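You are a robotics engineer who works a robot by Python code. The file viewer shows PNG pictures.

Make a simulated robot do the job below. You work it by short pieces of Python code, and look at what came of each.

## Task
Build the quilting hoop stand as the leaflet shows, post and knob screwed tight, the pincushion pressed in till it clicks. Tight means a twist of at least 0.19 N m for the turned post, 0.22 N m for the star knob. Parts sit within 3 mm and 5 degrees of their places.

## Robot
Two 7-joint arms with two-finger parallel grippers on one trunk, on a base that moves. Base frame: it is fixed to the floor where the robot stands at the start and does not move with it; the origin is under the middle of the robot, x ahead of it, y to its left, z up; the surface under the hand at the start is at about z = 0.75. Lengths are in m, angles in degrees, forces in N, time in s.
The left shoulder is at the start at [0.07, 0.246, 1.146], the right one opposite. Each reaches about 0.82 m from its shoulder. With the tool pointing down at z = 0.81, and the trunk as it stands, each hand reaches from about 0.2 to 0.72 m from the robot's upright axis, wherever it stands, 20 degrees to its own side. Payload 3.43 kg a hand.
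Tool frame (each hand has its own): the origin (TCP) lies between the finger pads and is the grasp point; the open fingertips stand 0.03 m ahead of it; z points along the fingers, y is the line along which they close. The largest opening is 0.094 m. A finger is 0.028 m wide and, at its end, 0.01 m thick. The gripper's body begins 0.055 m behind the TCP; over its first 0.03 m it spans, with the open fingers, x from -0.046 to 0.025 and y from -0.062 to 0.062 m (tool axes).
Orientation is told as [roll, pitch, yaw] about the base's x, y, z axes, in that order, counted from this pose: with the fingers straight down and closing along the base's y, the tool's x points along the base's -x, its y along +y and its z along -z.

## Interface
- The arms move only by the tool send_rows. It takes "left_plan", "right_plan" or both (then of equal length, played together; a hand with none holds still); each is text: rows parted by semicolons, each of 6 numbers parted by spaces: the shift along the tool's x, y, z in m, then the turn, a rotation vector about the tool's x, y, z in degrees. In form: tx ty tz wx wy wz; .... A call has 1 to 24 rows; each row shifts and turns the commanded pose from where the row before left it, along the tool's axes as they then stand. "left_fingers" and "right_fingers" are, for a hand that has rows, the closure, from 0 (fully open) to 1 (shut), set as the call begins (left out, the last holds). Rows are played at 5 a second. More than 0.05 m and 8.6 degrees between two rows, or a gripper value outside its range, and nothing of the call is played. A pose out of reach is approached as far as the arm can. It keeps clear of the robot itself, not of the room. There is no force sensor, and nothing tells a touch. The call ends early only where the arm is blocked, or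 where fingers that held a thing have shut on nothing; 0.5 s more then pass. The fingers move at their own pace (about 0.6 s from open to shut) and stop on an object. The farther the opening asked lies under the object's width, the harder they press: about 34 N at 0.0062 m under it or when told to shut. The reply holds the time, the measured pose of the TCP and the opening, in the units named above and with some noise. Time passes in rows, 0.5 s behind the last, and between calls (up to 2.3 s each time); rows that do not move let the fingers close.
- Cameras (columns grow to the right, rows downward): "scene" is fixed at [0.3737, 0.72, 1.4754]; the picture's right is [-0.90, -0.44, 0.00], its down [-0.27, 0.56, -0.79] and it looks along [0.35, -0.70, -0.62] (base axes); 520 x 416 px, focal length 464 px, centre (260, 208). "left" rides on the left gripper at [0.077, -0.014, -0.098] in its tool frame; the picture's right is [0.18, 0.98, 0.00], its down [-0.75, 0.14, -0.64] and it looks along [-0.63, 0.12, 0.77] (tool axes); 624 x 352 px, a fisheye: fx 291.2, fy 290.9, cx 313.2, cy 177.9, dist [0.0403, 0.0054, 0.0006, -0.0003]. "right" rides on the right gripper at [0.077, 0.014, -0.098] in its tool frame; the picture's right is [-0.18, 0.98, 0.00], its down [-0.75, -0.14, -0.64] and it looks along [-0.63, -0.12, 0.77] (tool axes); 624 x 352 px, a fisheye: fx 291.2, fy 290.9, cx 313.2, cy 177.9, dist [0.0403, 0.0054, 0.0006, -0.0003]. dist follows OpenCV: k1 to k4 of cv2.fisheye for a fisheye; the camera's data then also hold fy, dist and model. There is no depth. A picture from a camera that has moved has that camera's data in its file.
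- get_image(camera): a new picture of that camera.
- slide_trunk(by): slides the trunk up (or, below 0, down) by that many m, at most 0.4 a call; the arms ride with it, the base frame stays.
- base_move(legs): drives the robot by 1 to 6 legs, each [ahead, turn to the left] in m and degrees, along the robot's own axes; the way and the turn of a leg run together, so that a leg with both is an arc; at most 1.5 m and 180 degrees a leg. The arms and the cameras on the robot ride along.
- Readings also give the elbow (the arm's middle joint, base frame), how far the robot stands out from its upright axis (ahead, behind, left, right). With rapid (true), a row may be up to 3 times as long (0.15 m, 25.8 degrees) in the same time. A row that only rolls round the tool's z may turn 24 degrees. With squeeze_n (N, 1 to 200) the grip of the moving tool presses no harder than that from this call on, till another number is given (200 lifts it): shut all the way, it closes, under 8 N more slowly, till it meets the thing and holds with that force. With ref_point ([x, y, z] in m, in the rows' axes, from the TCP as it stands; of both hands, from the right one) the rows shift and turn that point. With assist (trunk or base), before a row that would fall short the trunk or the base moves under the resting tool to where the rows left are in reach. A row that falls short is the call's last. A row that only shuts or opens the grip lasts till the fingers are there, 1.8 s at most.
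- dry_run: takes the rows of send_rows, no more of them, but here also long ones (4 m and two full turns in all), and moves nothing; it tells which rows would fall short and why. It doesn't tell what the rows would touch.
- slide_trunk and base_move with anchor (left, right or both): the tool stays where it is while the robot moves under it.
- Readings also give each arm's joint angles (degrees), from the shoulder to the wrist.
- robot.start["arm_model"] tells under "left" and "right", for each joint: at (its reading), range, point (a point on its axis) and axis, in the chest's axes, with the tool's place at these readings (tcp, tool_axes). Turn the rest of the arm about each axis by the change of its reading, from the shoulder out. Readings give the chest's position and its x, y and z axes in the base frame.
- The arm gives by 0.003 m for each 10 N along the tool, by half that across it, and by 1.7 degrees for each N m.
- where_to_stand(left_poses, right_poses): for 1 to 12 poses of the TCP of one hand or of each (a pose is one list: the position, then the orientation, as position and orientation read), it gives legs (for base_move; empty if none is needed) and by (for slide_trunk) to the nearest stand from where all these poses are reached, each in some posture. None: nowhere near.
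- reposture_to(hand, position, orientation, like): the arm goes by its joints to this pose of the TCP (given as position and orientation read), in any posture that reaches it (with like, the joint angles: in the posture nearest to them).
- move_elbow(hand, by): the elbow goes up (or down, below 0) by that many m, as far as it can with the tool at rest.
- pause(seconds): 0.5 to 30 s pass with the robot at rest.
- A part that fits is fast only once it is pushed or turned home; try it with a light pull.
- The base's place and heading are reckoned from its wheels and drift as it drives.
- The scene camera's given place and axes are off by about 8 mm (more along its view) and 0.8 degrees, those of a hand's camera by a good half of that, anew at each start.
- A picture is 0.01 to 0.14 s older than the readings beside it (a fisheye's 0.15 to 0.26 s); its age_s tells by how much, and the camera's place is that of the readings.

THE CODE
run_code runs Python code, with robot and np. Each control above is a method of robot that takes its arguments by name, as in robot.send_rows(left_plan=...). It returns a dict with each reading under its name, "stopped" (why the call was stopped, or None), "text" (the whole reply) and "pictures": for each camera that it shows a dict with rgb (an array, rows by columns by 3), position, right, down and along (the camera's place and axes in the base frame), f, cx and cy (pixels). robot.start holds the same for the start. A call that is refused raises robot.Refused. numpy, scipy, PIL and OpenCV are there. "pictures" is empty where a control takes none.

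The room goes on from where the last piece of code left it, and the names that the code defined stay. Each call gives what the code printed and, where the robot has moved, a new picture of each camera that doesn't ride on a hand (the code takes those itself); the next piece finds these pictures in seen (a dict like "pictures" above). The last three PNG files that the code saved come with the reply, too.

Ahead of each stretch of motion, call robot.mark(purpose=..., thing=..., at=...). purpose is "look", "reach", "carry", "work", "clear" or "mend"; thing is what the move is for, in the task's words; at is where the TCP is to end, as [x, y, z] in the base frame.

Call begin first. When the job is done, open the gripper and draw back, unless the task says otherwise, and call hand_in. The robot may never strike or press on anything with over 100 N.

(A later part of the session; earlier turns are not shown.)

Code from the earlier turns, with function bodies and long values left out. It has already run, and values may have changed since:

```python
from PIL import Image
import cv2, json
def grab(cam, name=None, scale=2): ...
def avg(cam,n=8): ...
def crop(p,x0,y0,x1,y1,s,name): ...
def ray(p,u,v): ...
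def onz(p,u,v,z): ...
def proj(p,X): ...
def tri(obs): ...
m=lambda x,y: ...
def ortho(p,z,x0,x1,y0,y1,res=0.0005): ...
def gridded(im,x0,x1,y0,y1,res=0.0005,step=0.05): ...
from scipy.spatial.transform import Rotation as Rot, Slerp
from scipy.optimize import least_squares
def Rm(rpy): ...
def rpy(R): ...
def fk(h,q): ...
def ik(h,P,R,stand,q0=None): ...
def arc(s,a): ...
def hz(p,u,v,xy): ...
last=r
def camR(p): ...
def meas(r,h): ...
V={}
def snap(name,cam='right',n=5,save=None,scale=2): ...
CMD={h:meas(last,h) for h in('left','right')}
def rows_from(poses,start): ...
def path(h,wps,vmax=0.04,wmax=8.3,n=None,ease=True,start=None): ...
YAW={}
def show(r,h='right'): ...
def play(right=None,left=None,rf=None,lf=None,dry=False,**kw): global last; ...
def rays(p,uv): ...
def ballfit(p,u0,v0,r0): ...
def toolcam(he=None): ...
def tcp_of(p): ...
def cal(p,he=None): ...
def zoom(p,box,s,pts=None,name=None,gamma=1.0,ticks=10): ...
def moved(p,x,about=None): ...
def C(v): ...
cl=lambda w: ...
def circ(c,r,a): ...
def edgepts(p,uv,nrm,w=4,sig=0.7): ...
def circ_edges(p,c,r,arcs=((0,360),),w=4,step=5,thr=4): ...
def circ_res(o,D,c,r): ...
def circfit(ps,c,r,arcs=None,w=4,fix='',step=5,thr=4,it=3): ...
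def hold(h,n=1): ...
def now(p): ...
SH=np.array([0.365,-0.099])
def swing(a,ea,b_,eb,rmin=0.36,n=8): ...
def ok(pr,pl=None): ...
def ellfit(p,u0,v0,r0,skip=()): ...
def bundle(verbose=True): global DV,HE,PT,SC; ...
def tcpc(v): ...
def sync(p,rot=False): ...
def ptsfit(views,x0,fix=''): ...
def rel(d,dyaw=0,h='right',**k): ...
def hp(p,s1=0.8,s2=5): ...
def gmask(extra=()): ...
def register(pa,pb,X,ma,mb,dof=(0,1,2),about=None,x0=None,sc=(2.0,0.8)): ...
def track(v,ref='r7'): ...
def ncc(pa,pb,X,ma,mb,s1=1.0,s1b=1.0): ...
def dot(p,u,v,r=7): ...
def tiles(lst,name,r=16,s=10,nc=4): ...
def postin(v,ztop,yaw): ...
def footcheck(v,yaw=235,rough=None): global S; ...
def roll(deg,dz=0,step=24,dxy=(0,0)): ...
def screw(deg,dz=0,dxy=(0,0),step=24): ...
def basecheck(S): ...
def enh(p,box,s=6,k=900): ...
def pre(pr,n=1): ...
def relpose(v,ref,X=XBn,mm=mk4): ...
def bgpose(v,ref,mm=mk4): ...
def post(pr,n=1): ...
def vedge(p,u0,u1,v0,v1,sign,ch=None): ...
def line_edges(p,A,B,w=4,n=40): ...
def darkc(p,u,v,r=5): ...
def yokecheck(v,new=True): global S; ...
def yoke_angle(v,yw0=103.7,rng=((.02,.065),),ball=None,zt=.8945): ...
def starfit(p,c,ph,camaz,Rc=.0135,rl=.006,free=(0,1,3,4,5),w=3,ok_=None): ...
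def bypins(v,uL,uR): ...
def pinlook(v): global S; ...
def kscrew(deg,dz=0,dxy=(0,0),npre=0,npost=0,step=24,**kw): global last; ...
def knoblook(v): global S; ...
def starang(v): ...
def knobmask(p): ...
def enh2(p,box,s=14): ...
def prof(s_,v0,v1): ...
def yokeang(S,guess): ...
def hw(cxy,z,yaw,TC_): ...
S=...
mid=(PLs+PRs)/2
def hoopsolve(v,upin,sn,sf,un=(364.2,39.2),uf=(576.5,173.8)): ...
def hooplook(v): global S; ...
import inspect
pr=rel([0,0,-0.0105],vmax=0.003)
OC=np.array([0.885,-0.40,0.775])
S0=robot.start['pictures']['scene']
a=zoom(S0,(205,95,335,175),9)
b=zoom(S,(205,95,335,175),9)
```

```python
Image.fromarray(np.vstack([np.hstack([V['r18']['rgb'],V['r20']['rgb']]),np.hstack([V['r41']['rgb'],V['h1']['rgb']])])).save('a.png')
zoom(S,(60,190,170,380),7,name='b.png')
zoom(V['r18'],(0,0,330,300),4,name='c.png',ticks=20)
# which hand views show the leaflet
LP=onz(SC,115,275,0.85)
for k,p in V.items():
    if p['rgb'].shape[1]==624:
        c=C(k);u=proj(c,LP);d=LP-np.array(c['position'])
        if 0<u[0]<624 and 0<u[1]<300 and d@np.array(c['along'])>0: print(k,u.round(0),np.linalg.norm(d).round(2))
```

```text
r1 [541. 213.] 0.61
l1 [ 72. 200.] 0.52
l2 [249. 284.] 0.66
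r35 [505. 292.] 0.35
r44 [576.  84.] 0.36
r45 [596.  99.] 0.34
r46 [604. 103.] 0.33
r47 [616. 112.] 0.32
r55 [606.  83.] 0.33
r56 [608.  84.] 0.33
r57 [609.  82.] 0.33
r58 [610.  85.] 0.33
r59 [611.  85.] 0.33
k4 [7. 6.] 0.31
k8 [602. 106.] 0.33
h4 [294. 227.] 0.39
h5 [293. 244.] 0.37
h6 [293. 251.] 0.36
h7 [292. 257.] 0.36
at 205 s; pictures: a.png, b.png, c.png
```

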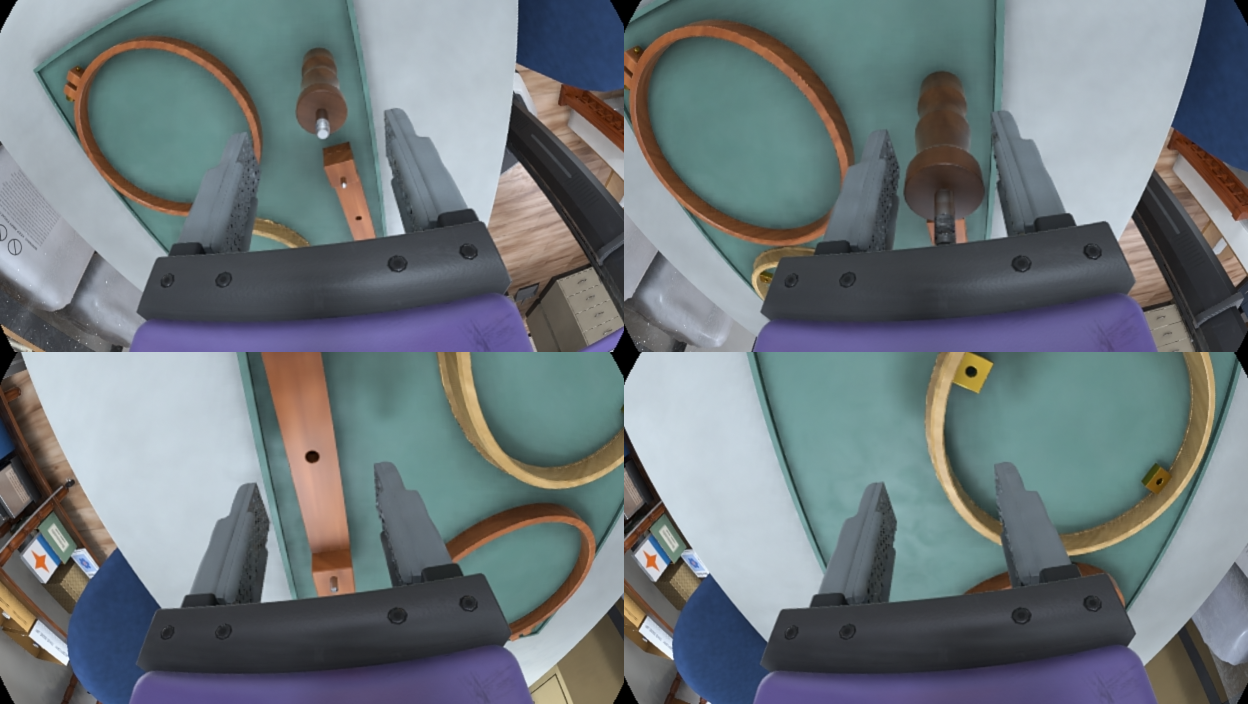

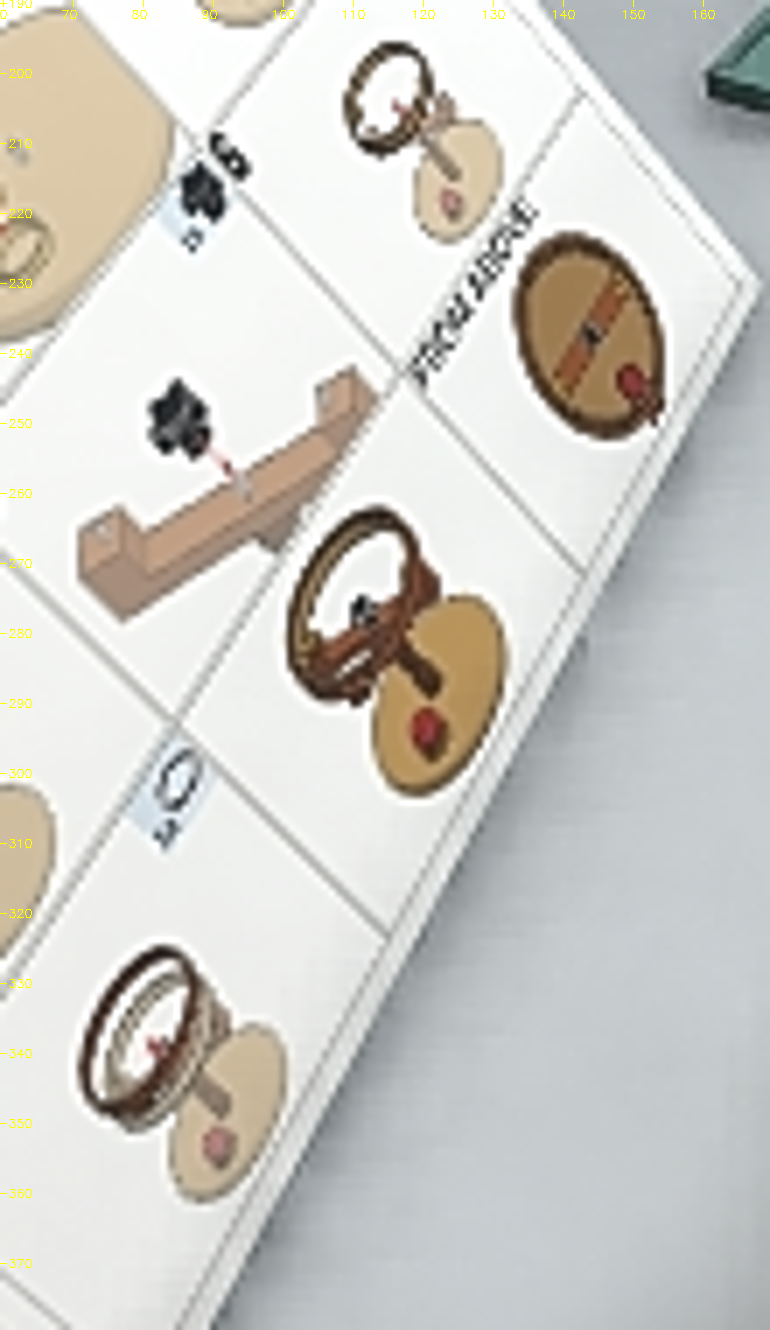

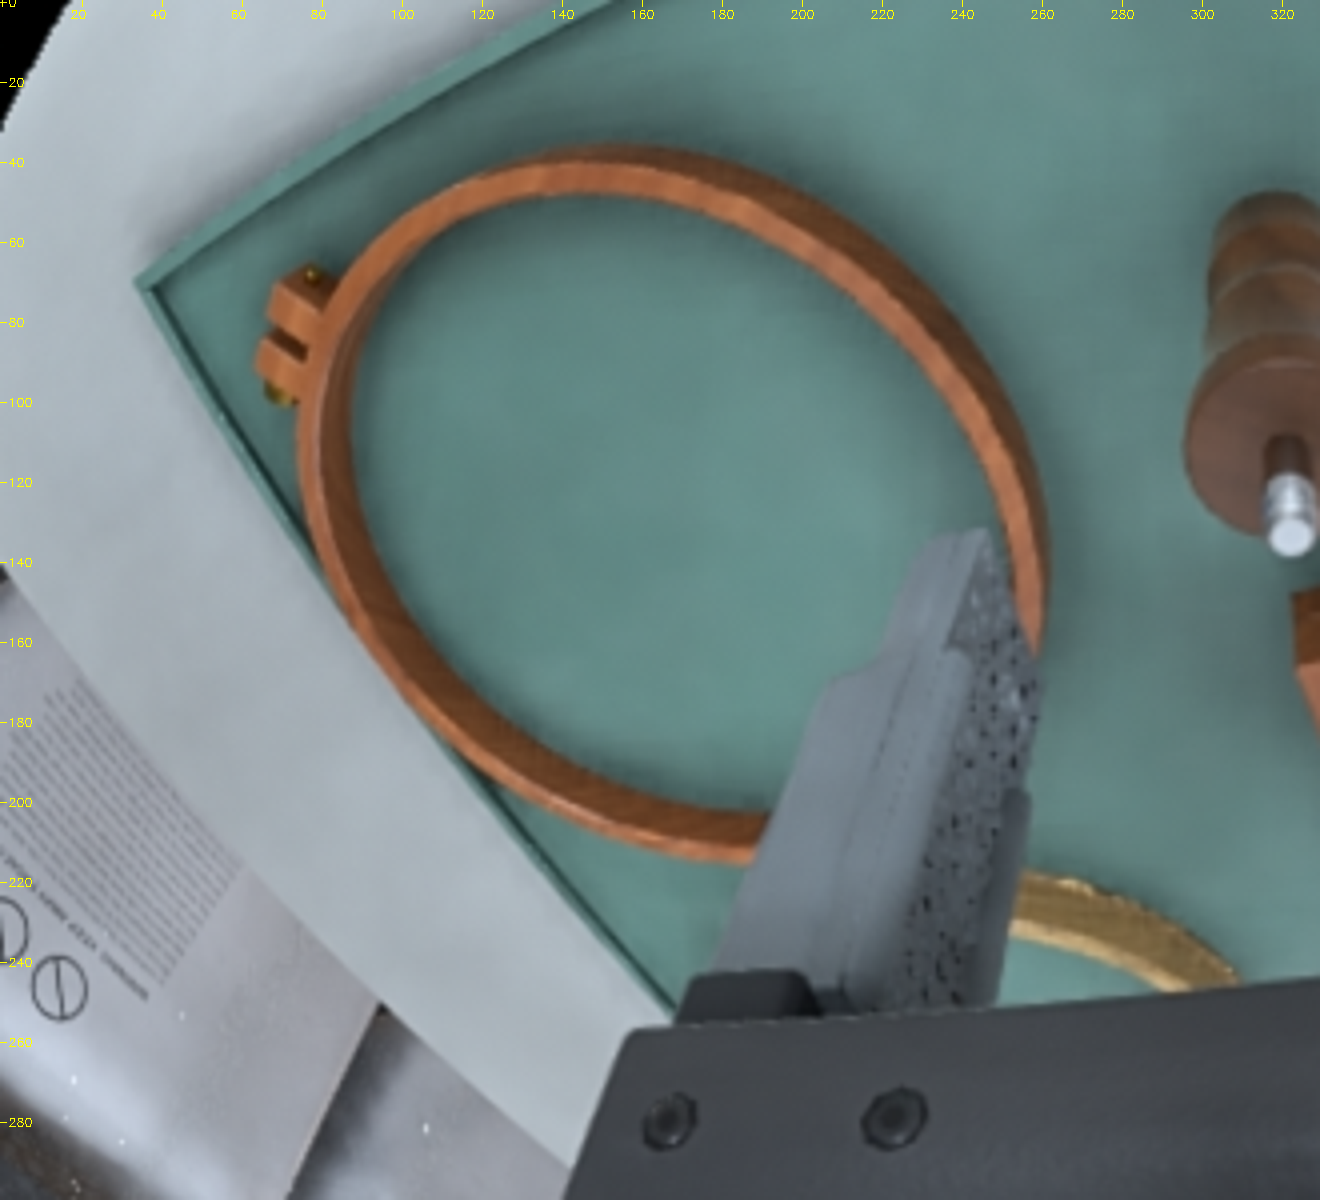

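```python
c18=C('r18');c20=C('r20');c19=C('r19');S0c=dict(SC,rgb=S0['rgb'])
def ov(c,cs,box,s,name=None):
    pts=np.vstack([np.array([proj(c,q) for q in circ(x[:3],x[3],np.arange(0,360,5))]) for x in cs]);return zoom(c,box,s,pts,name,ticks=20)
for z in (0.775,0.777):
    pts=np.array([onz(c18,u/4,v/4,z) for u,v in [(600,192),(800,250),(950,400),(1010,570),(450,222),(345,340),(320,480),(400,670),(550,790),(720,845)]])
    f=lambda x:np.linalg.norm(pts[:,:2]-x[:2],axis=1)-x[2]
    s=least_squares(f,[.885,-.4,.11]);print(s.x,s.fun)
x0=np.r_[s.x[:2],.777,s.x[2]]
ov(c18,[x0,x0+[0,0,0,.008],x0+[0,0,-.02,0],x0+[0,0,-.02,.008]],(40,20,280,230),5,'a.png')
ov(c20,[x0,x0+[0,0,0,.008],x0+[0,0,-.02,0],x0+[0,0,-.02,.008]],(0,10,240,260),5,'b.png')
ov(S0c,[x0,x0+[0,0,0,.008],x0+[0,0,-.02,0],x0+[0,0,-.02,.008]],(220,100,330,170),11,'c.png');
```

```text
[ 0.8765 -0.4141  0.1117] [-0.0004  0.0015  0.0005 -0.0009 -0.0003 -0.0016  0.0006  0.0017 -0.0011  0.0001]
[ 0.8749 -0.4151  0.1108] [-0.0004  0.0015  0.0005 -0.0009 -0.0003 -0.0016  0.0006  0.0017 -0.0011  0.0001]
at 205 s; pictures: a.png, b.png, c.png
```

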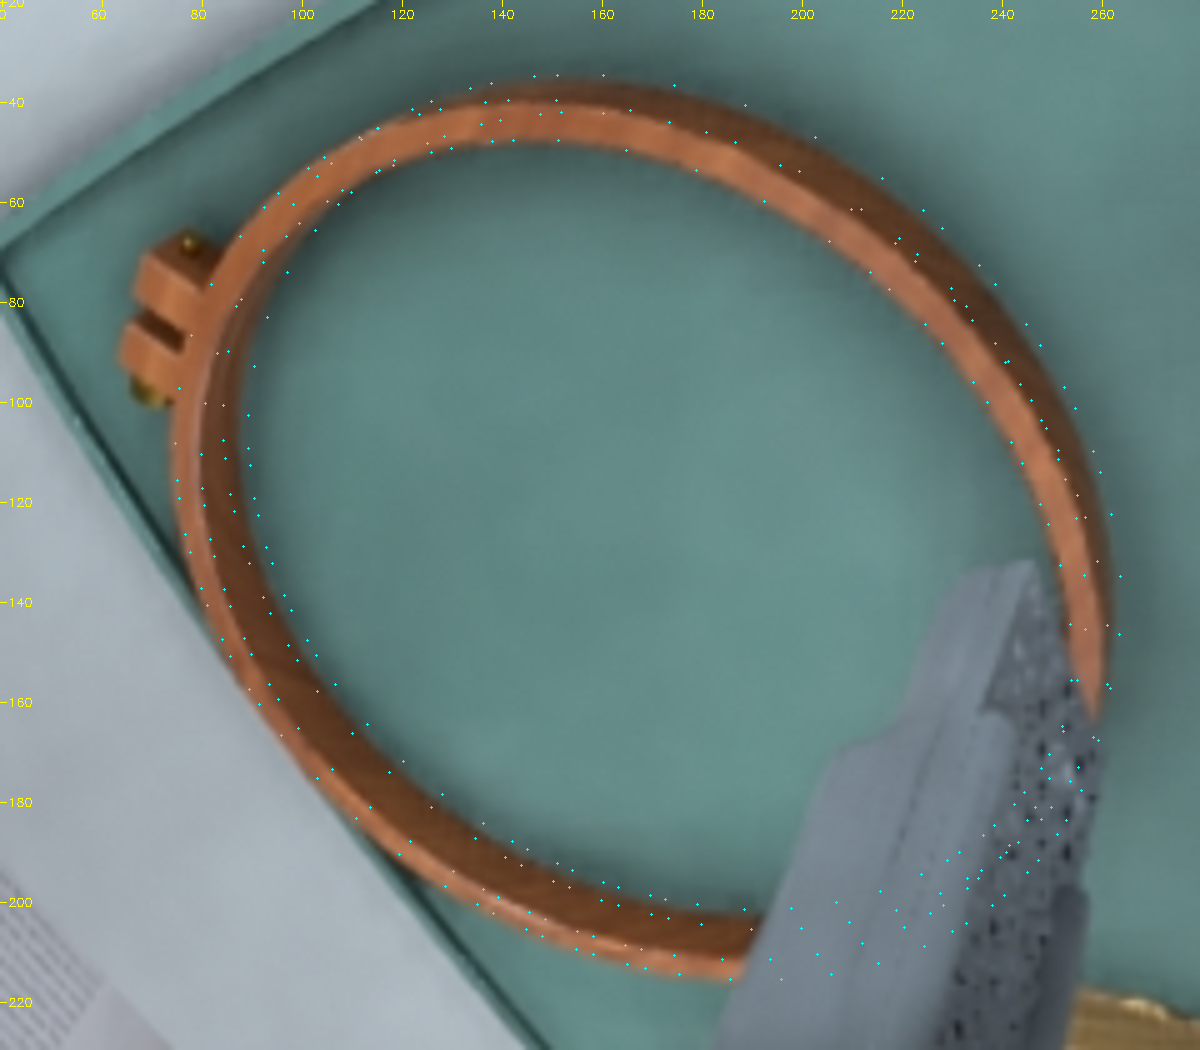

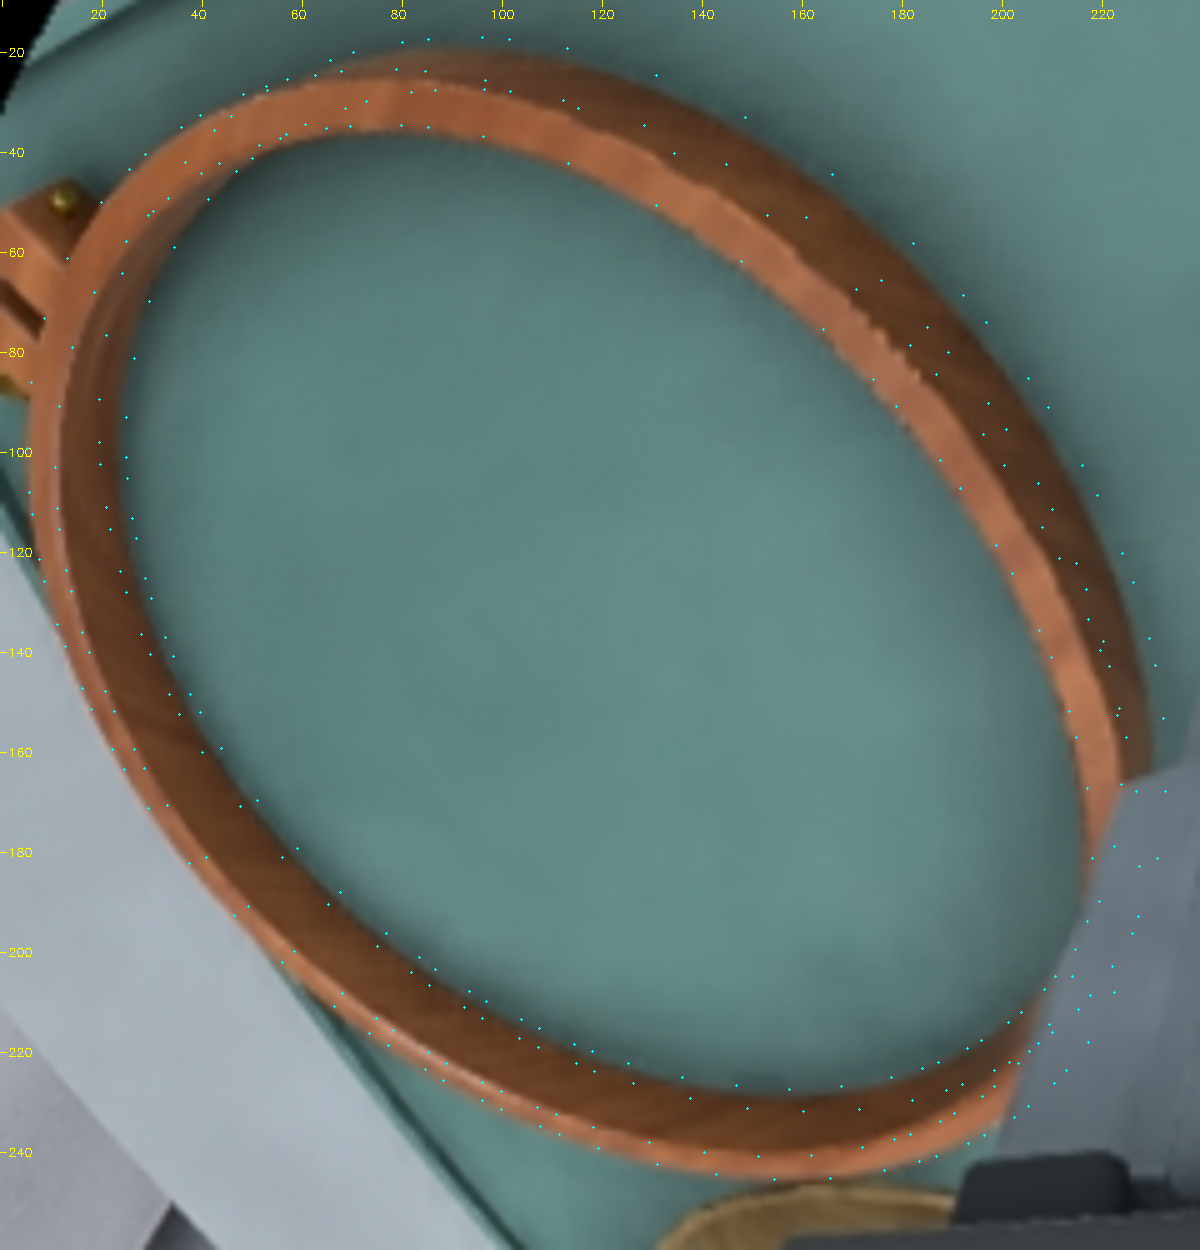

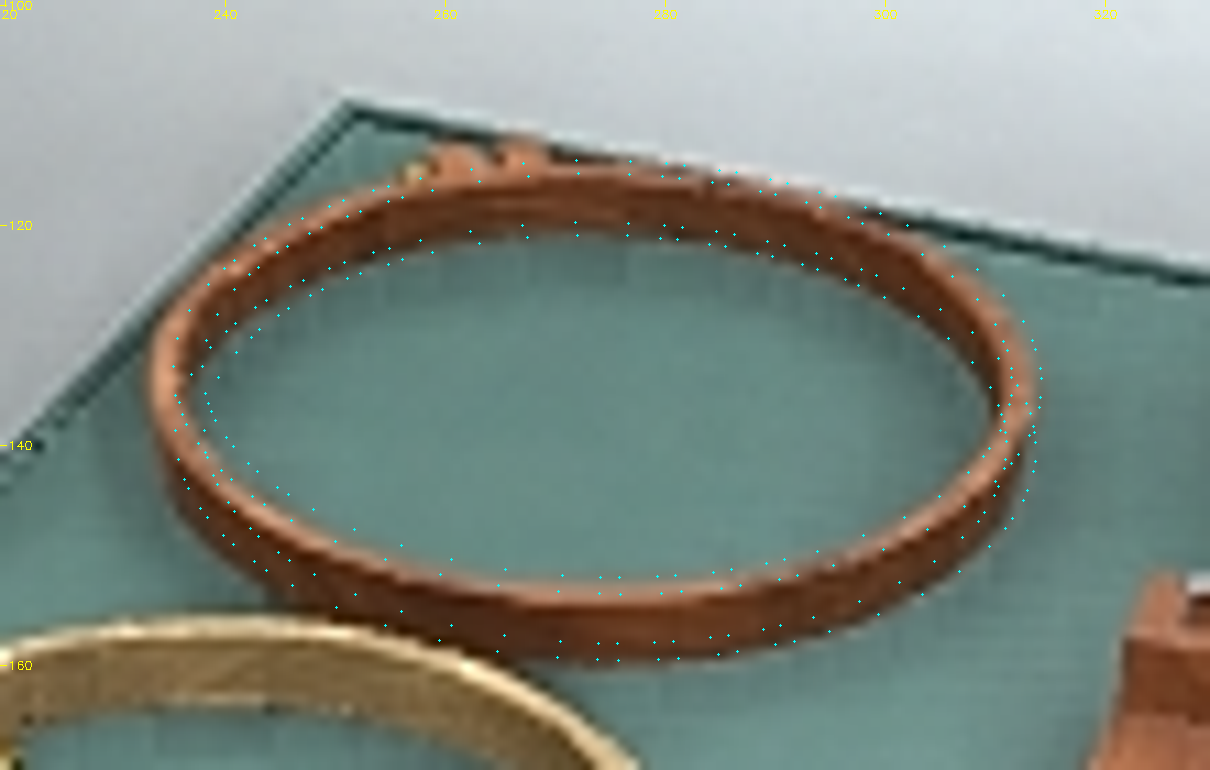

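```python
im=gridded(ortho(c18,0.775,0.74,1.02,-0.57,-0.28,0.0003),0.74,1.02,-0.57,-0.28,0.0003);Image.fromarray(im).save('a.png')
g=onz(c18,66.7,81.0,0.775);print(g,np.degrees(np.arctan2(g[1]+.4141,g[0]-.8765)),np.hypot(g[1]+.4141,g[0]-.8765))
LP=onz(SC,143,238,0.80);L=[]
for k,p in V.items():
    if p['rgb'].shape[1]==624:
        c=C(k);u=proj(c,LP);d=LP-np.array(c['position'])
        if 0<u[0]<624 and 0<u[1]<300 and d@np.array(c['along'])>0: print(k,u.round(0),np.linalg.norm(d).round(2));L.append((k,*u))
ims=[zoom(V[v],(int(u)-50,int(w)-50,int(u)+50,int(w)+50),3,ticks=0) for v,u,w in L][:25]
for im,l in zip(ims,L):cv2.putText(im,l[0],(5,20),0,.7,(255,0,0),2)
while len(ims)%5: ims.append(0*ims[0])
Image.fromarray(np.vstack([np.hstack(ims[i:i+5]) for i in range(0,len(ims),5)])).save('b.png')
```

```text
[ 0.9604 -0.5214  0.775 ] -51.98652669237738 0.13624864248426063
r1 [465. 191.] 0.54
l1 [ 20. 149.] 0.63
l2 [201. 264.] 0.77
r0 [607. 227.] 1.01
r6 [ 99. 266.] 0.51
r27 [586. 209.] 0.41
r29 [590. 211.] 0.41
r31 [588. 210.] 0.41
r34 [171. 297.] 0.44
r36 [546. 248.] 0.42
r38 [547. 248.] 0.42
r44 [533. 167.] 0.47
r45 [544. 182.] 0.45
r46 [548. 187.] 0.45
r47 [554. 196.] 0.44
r55 [557. 172.] 0.45
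r56 [557. 172.] 0.45
r57 [560. 171.] 0.44
r58 [560. 174.] 0.44
r59 [560. 174.] 0.44
k6 [565. 167.] 0.41
k7 [566. 167.] 0.41
k8 [546. 188.] 0.45
h4 [191. 179.] 0.43
h5 [184. 191.] 0.41
h6 [181. 196.] 0.4
h7 [179. 201.] 0.4
at 205 s; pictures: a.png, b.png
```

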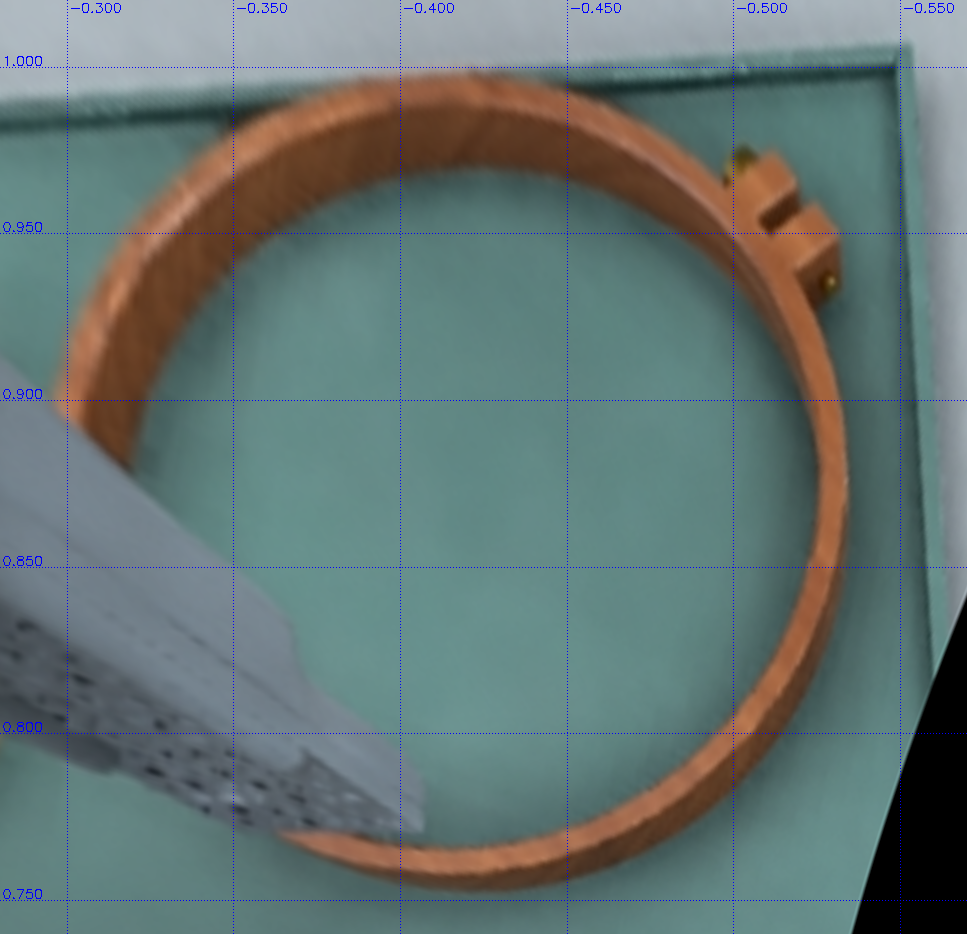

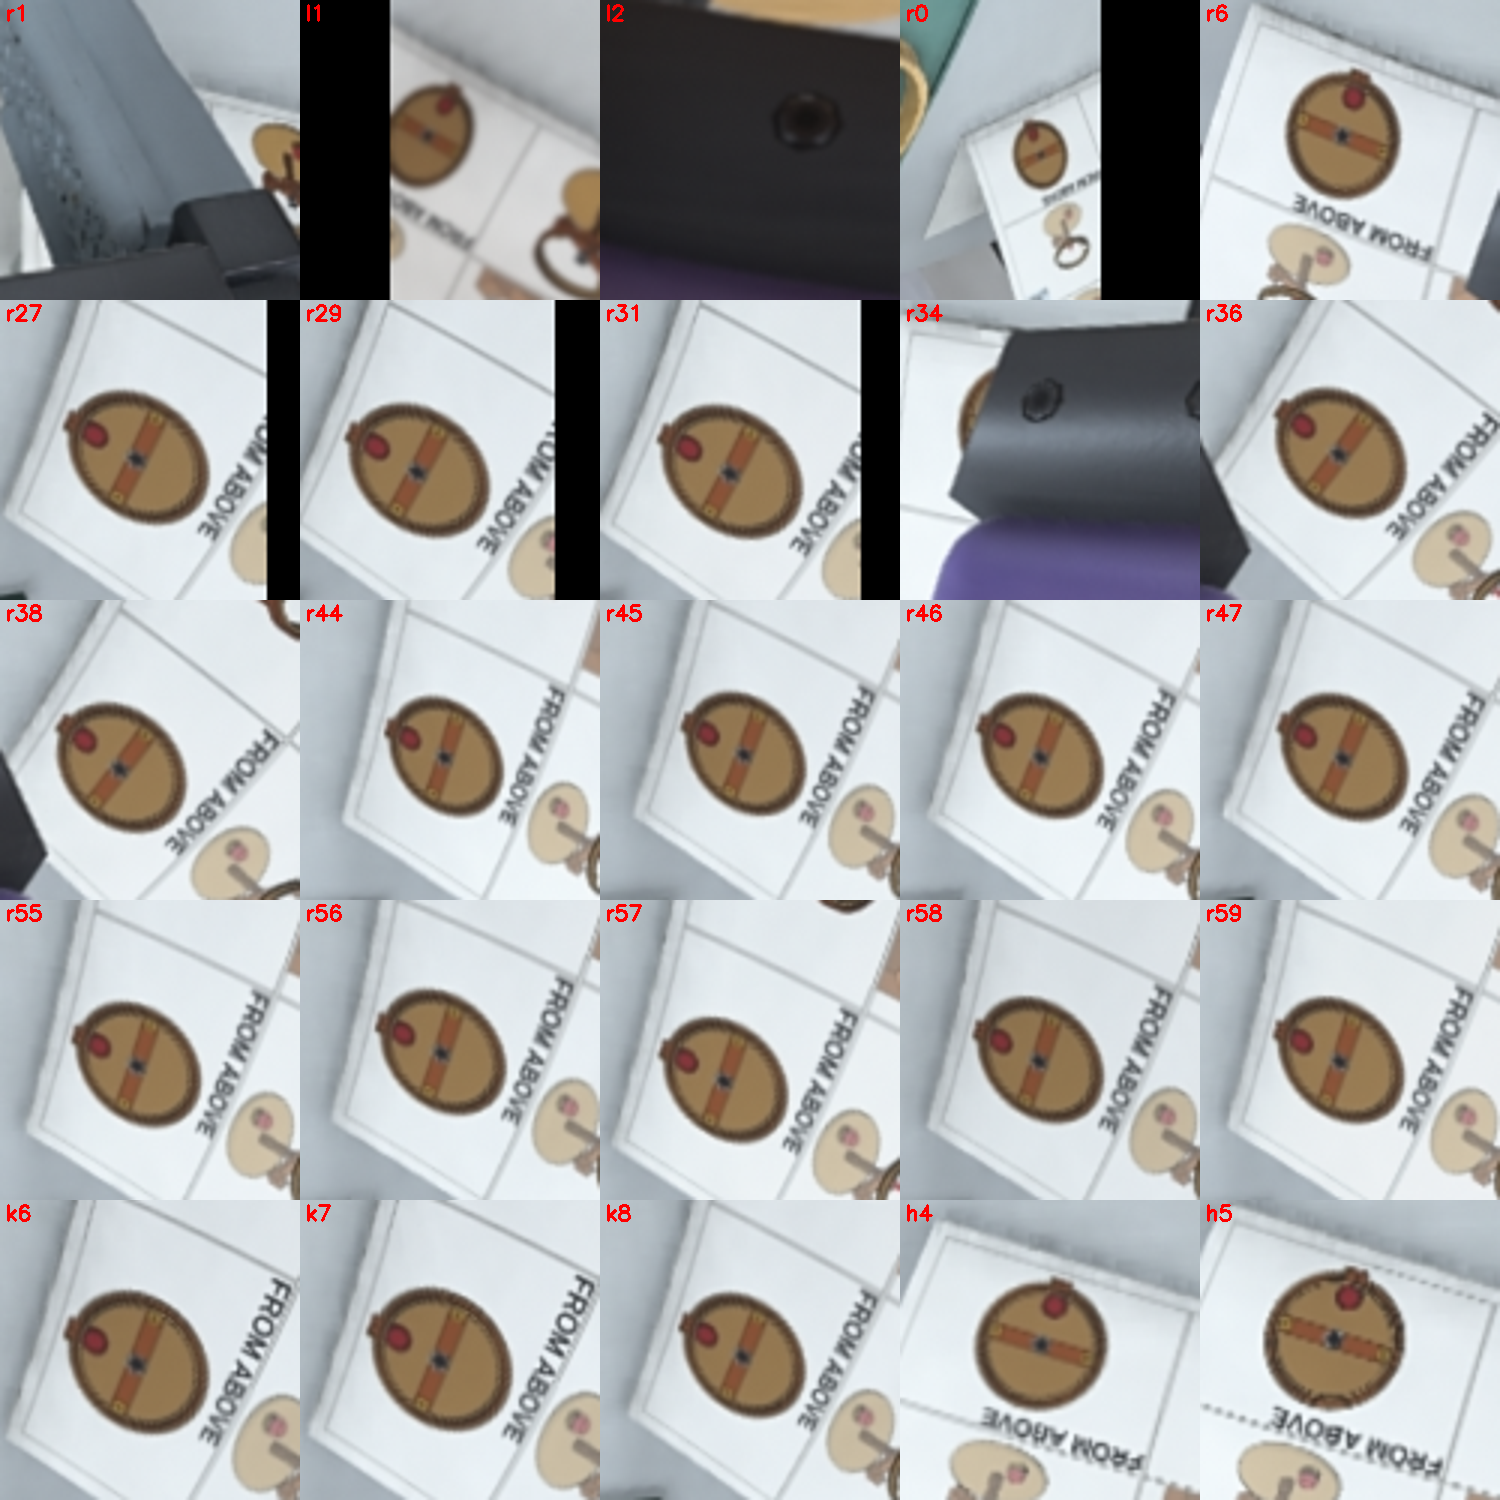

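```python
A=avg('right',10)
a=zoom(A,(145,165,215,235),12);b=zoom(V['h4'],(155,143,225,213),12)
Image.fromarray(np.hstack([a,b])).save('a.png')
OC=np.array([0.884,-0.412,0.775]);al=128
G=OC+0.115*np.array([np.cos(np.radians(al)),np.sin(np.radians(al)),0]);G[2]=0.796
al2=al-114;D=np.r_[mid[:2],0.97]+0.115*np.array([np.cos(np.radians(al2)),np.sin(np.radians(al2)),0])
print(G,D,np.linalg.norm(G[:2]-SH),np.linalg.norm(D[:2]-SH))
P0=CMD['right'][0]
up=P0+[0,0,0.055]
w=swing(up,(0,0,48),G+[0,0,0.09],(0,0,al-90),0.36)
for p,e in w:print(p,e)
pr=path('right',w+[(G,(0,0,al-90)),(G+[0,0,.1],(0,0,al-90)),((0.8,0.0,1.02),(0,0,-20)),(D+[0,0,.05],(0,0,al2-90)),(D,(0,0,al2-90))]);play(pr,dry=True)
```

```text
[ 0.8132 -0.3214  0.796 ] [0.7097 0.3003 0.97  ] 0.5003344836589102 0.5275654617249504
[0.677  0.2022 1.0055] [ 0.  0. 48.]
[0.694  0.1367 0.9906] [ 0.    0.   46.75]
[0.711  0.0713 0.9757] [ 0.   0.  45.5]
[0.728  0.0058 0.9607] [ 0.    0.   44.25]
[ 0.7451 -0.0596  0.9458] [ 0.  0. 43.]
[ 0.7621 -0.125   0.9308] [ 0.    0.   41.75]
[ 0.7791 -0.1905  0.9159] [ 0.   0.  40.5]
[ 0.7962 -0.2559  0.9009] [ 0.    0.   39.25]
[ 0.8132 -0.3214  0.886 ] [ 0.  0. 38.]
37 every row is in reach
at 205 s; pictures: scene, a.png
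```

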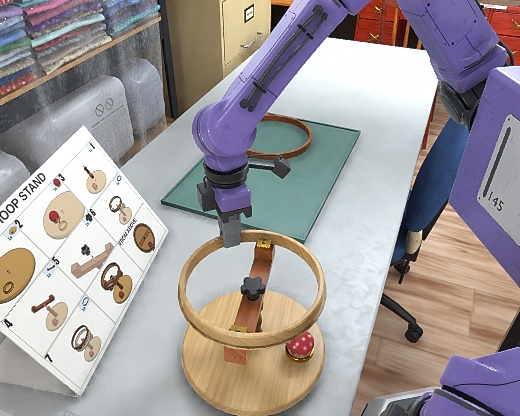

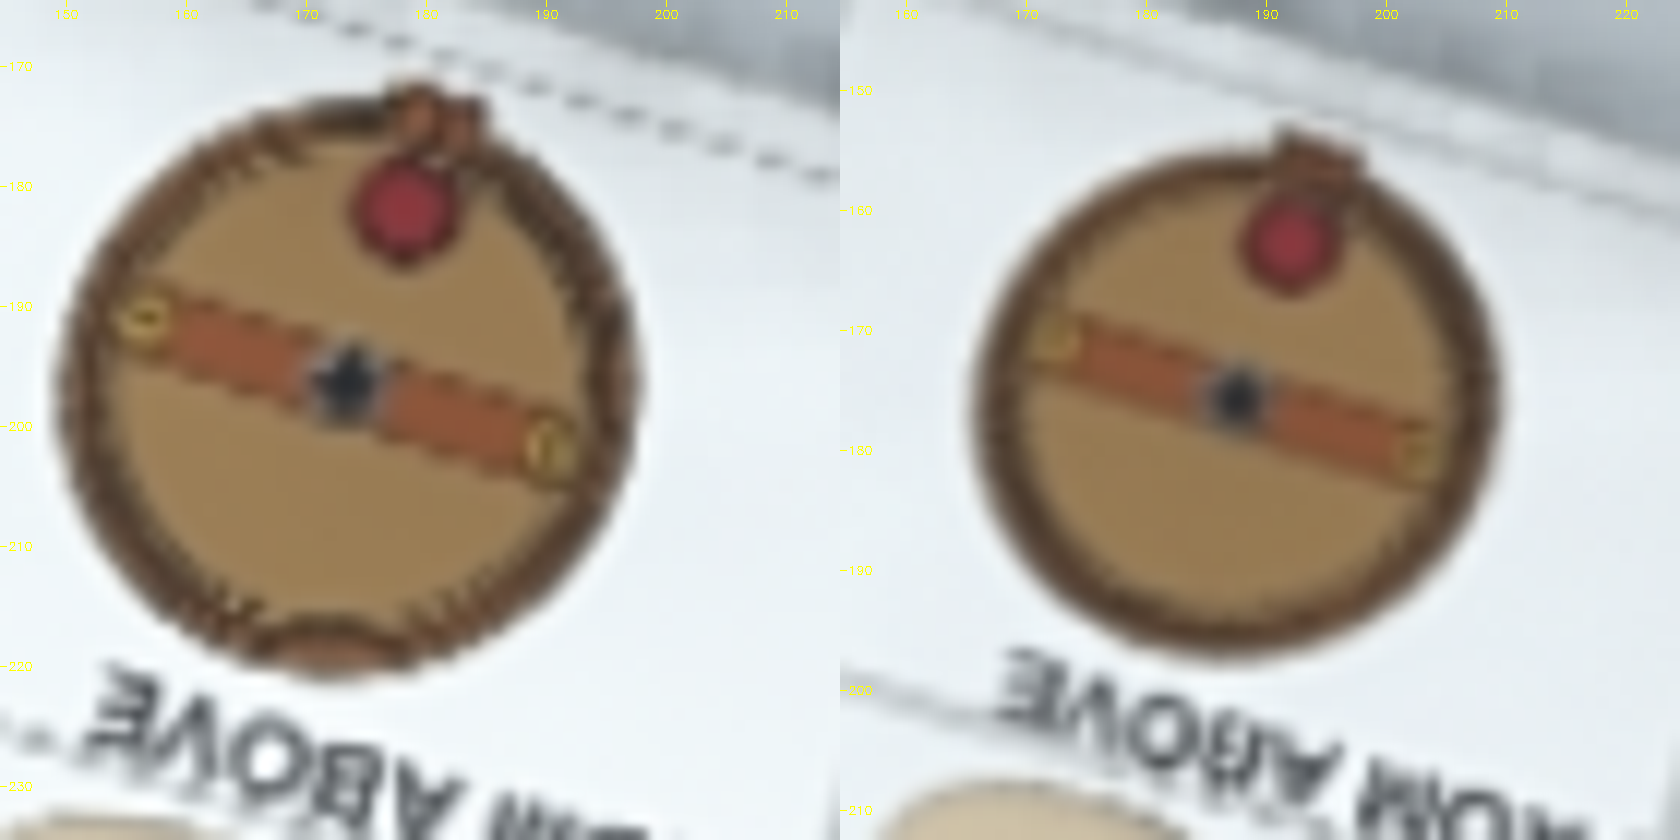

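```python
robot.mark(purpose='clear',thing='inner hoop',at=list(P0+[0,0,0.06]))
pr=rel([0,0,0.0028],vmax=0.004);play(post(pr,1),rf=cl(0.04))
print(last['text'][:300])
if last['right']['opening']>0.025 if 'right' in last and isinstance(last['right'],dict) and 'opening' in last['right'] else True:
    robot.mark(purpose='reach',thing='outer hoop',at=list(G))
    up=P0+[0,0,0.065]
    pr=path('right',[(up,(0,0,48)),((0.71,0.08,1.0),(0,0,46)),(G+[0,0,0.05],(0,0,al-90))])
    play(post(pr,1));p=snap('o1');now(p);S=avg('scene',10)
    Image.fromarray(p['rgb']).resize((1248,704),Image.BICUBIC).save('a.png');zoom(S,(170,200,340,380),6,name='c.png')
```

```text
t 206.0 right pos [0.6806 0.2015 0.9543] ori [-0.4, 0.3, 48.0] open 0.0401 q [145.7, 0.8, 8.1, 103.2, 5.3, -50.6, 14.9] | cmd [0.677  0.2022 0.9533] [ 0.  0. 48.] err mm [ 3.6 -0.7  1. ] stopped None
time: 206.0
left_position: [0.3391, 0.4517, 0.929]
left_orientation: [-0.1, -15.0, -10.0]
left_opening: 0.0938
left_joint angles: [159.2, 21.3, 6.0, 137.6, -35.3, -18.7, -8.7]
left_elbow: [0.1025, 0.4469, 1.387]
right_position: [0.6806, 0.2015, 0.9543]
right_orientation: [-0.4, 0.3, 48.0]
right_open
t 210.0 right pos [ 0.8152 -0.3248  0.8478] ori [-0.1, 0.1, 38.1] open 0.0401 q [154.9, 56.3, -46.3, 80.7, -6.2, -48.6, -40.4] | cmd [ 0.8132 -0.3214  0.846 ] [ 0.  0. 38.] err mm [ 2.  -3.4  1.8] stopped None
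tcp by cam [ 0.8138 -0.3235  0.8461] [-0.11  0.22 38.15] dev mm [ 0.6 -2.1  0.1] dev deg [-0.22  0.1   0.15]
at 210 s; pictures: scene, a.png, c.png
```

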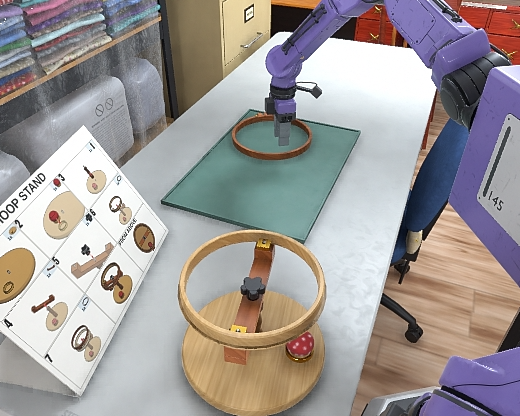

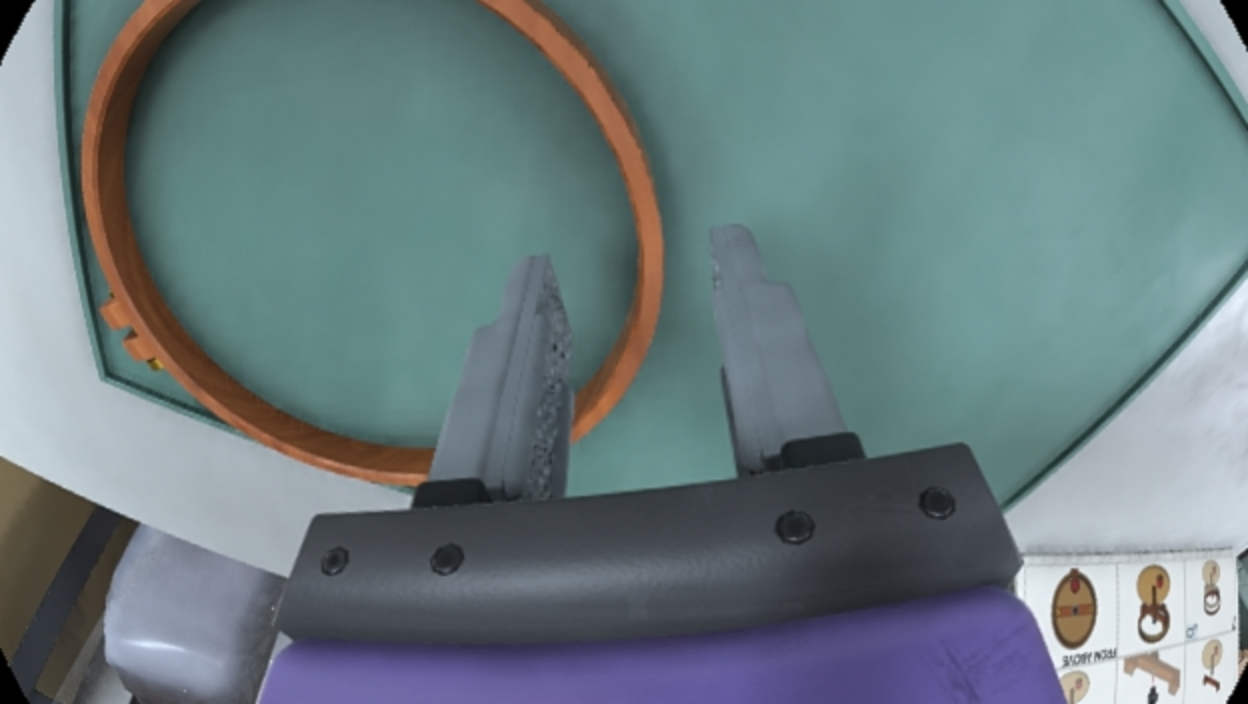

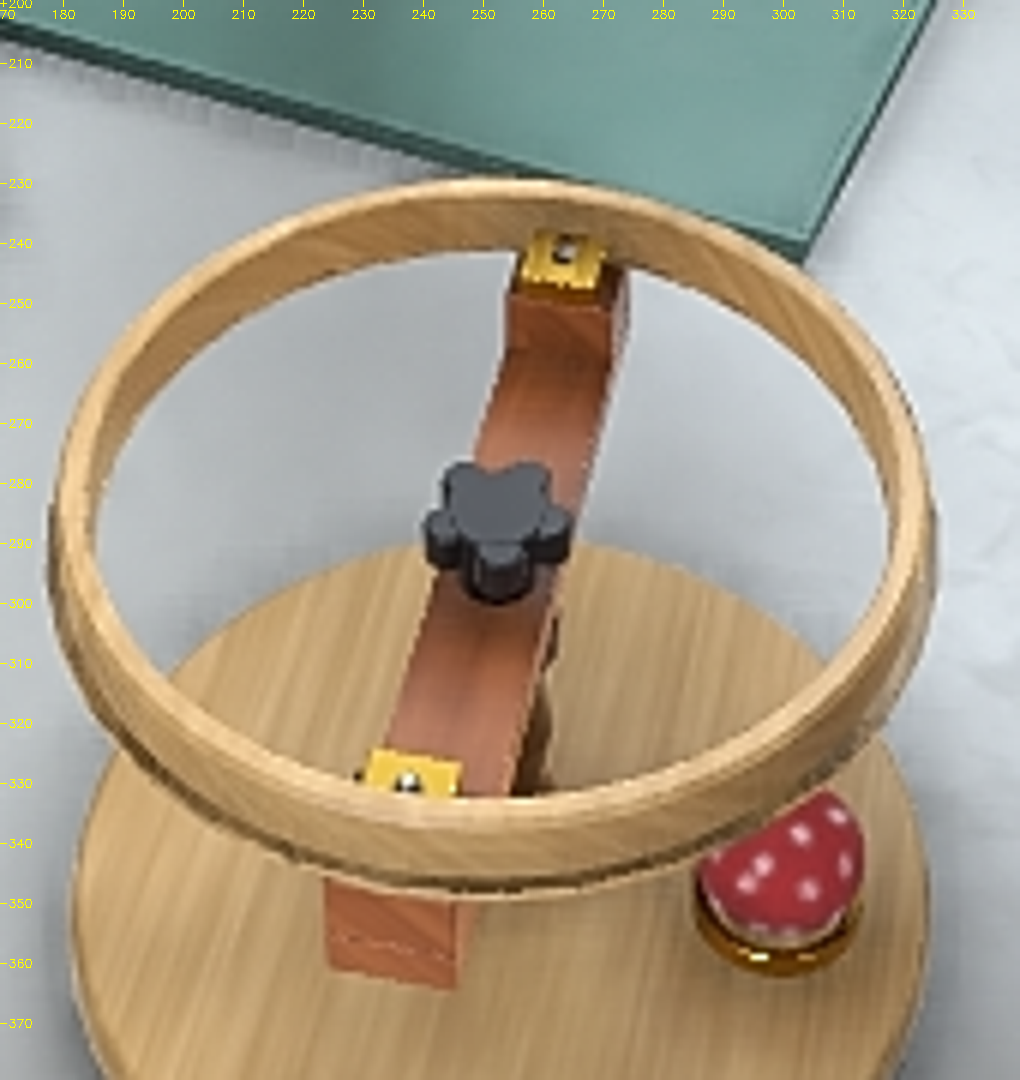

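```python
S_in=S
c=C('o1');P,R=tcpc('o1');print(c['position'])
rgb=c['rgb'].astype(float);ch=(rgb[...,0]-rgb[...,2])/(rgb.sum(2)+20)
from skimage import measure
```

```text
[ 0.7413 -0.3645  0.9454]
Traceback (most recent call last):
  File "code114", line 4, in <module>
    from skimage import measure
ModuleNotFoundError: No module named 'skimage'
at 210 s; pictures: none, as the robot has not moved
```

```python
def ov(c,cs,box,s,name=None,step=3):
    pts=np.vstack([proj(c,circ(x[:3],x[3],np.radians(np.arange(0,360,step)))) for x in cs]);return zoom(c,box,s,pts,name,ticks=20)
pts=np.array([onz(c,u/2,v/2,0.775) for u,v in [(490,8),(560,70),(610,150),(638,250),(625,330),(590,385),(400,462),(280,425),(180,352),(120,270),(98,170),(115,80),(160,15)]])
s=least_squares(lambda x:np.linalg.norm(pts[:,:2]-x[:2],axis=1)-x[2],[.885,-.4,.11]);print(s.x,s.fun)
c0=np.r_[s.x[:2],.775]
# camera is at azimuth ~160 from centre, just outside the ring
def ringfit(cs,x,edges,free,w=2.5,it=3,thr=4,prior=None):
    """x=[cx,cy,ztop,ri,ro,h,tx,ty]; edges per cam: list of (kind,arcs)"""
    x=np.array(x,float)
    def geo(x,k,a):
        Rr=Rot.from_rotvec([x[6],x[7],0]).as_matrix();r=x[3] if k[0]=='i' else x[4]
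        return x[:3]+circ([0,0,0 if k[1]=='t' else -x[5]],r,a)@Rr.T
    for n in range(it):
        O=[]
        for p,ed in zip(cs,edges):
            for k,arcs in ed:
                a=np.radians(np.concatenate([np.arange(u,v,2.5) for u,v in arcs]));uv=proj(p,geo(x,k,a));t=proj(p,geo(x,k,a+1e-3))-uv;t/=np.linalg.norm(t,axis=1)[:,None];nn=np.c_[t[:,1],-t[:,0]]
                m=(uv[:,0]>4)&(uv[:,1]>4)&(uv[:,0]<p['rgb'].shape[1]-4);a,uv,nn=a[m],uv[m],nn[m]
                if len(a)==0:continue
                e,st=edgepts(p,uv,nn,w if n==0 else min(w,1.5));m=st>thr;O.append((p,k,a[m],e[m],nn[m]))
        def f(y):
            z=x.copy();z[free]=y;r=[((proj(p,geo(z,k,a))-e)*nn).sum(1) for p,k,a,e,nn in O];f.r=r
            return np.concatenate(r+([prior(z)] if prior else []))
        s=least_squares(f,x[free],loss='cauchy',f_scale=.4,x_scale=.001);x[free]=s.x
    f(s.x);print('ring',x.round(4),'tilt deg',np.degrees(x[6:8]).round(2),[(o[1],len(r),np.median(r).round(2),np.median(abs(r)).round(2)) for o,r in zip(O,f.r)]);ringfit.geo=geo;return x,O
ed=[('it',[(100,215),(225,385)]),('ot',[(100,215),(225,385)]),('ib',[(235,380)])]
XO,O=ringfit([c],[*c0,.111,.119,.018,0,0],[ed],[0,1,3,4,5],w=3)
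XO2,O=ringfit([c],XO,[ed],[0,1,3,4,5,6,7],w=2)
zoom(c,(30,0,350,260),4,np.vstack([o[3] for o in O]),'a.png',ticks=20)
zoom(c,(40,135,100,195),14,name='b.png',ticks=5);
```

```text
[ 0.8785 -0.4126  0.1086] [-0.0015 -0.0008 -0.0004  0.0014  0.0013 -0.0001  0.001  -0.0028 -0.0014  0.0025  0.0013  0.0003 -0.0008]
Traceback (most recent call last):
  File "code115", line 27, in <module>
    XO,O=ringfit([c],[*c0,.111,.119,.018,0,0],[ed],[0,1,3,4,5],w=3)
         ~~~~~~~^^^^^^^^^^^^^^^^^^^^^^^^^^^^^^^^^^^^^^^^^^^^^^^^^^^
  File "code115", line 20, in ringfit
    e,st=edgepts(p,uv,nn,w if n==0 else min(w,1.5));m=st>thr;O.append((p,k,a[m],e[m],nn[m]))
                                                                           ~^^^
IndexError: boolean index did not match indexed array along axis 0; size of axis is 88 but size of corresponding boolean axis is 50
at 210 s; pictures: none, as the robot has not moved
```

```python
from scipy.ndimage import map_coordinates,gaussian_filter1d
def edge2(p,uv,nn,w):
    ts=np.arange(-w-1,w+1.01,.25);Q=uv[:,None]+ts[None,:,None]*nn[:,None];im=p['rgb'].astype(float)
    I=np.stack([map_coordinates(im[...,k],[Q[...,1],Q[...,0]],order=1,mode='nearest') for k in range(3)],-1)
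    g=np.linalg.norm(gaussian_filter1d(I,2,axis=1,order=1,mode='nearest'),axis=2)*4
    i=g[:,4:-4].argmax(1)+4;r=np.arange(len(i));a,b,c_=g[r,i-1],g[r,i],g[r,i+1];good=(b>=a)&(b>=c_)
    t=ts[i]+.25*np.clip(.5*(a-c_)/(a-2*b+c_-1e-9),-1,1)
    return uv+t[:,None]*nn,b*good
exec(inspect.getsource(ringfit).replace('edgepts(','edge2('))
XO,O=ringfit([c],[*c0,.110,.118,.018,0,0],[ed],[0,1,3,4,5],w=3)
XO2,O=ringfit([c],XO,[ed],[0,1,3,4,5,6,7],w=2)
zoom(c,(30,0,350,260),4,np.vstack([o[3] for o in O]),'a.png',ticks=20)
zoom(c,(40,135,100,195),14,name='b.png',ticks=5);
```

```text
ring [ 0.8783 -0.4128  0.775   0.11    0.118   0.0176  0.      0.    ] tilt deg [0. 0.] [('it', 48, np.float64(0.06), np.float64(0.74)), ('ot', 57, np.float64(-0.05), np.float64(0.37)), ('ib', 48, np.float64(-0.01), np.float64(0.5))]
ring [ 0.8801 -0.4122  0.775   0.1103  0.1196  0.0167 -0.0018  0.0194] tilt deg [-0.1   1.11] [('it', 61, np.float64(0.07), np.float64(0.61)), ('ot', 64, np.float64(-0.06), np.float64(0.33)), ('ib', 46, np.float64(0.02), np.float64(0.53))]
at 210 s; pictures: a.png, b.png
```

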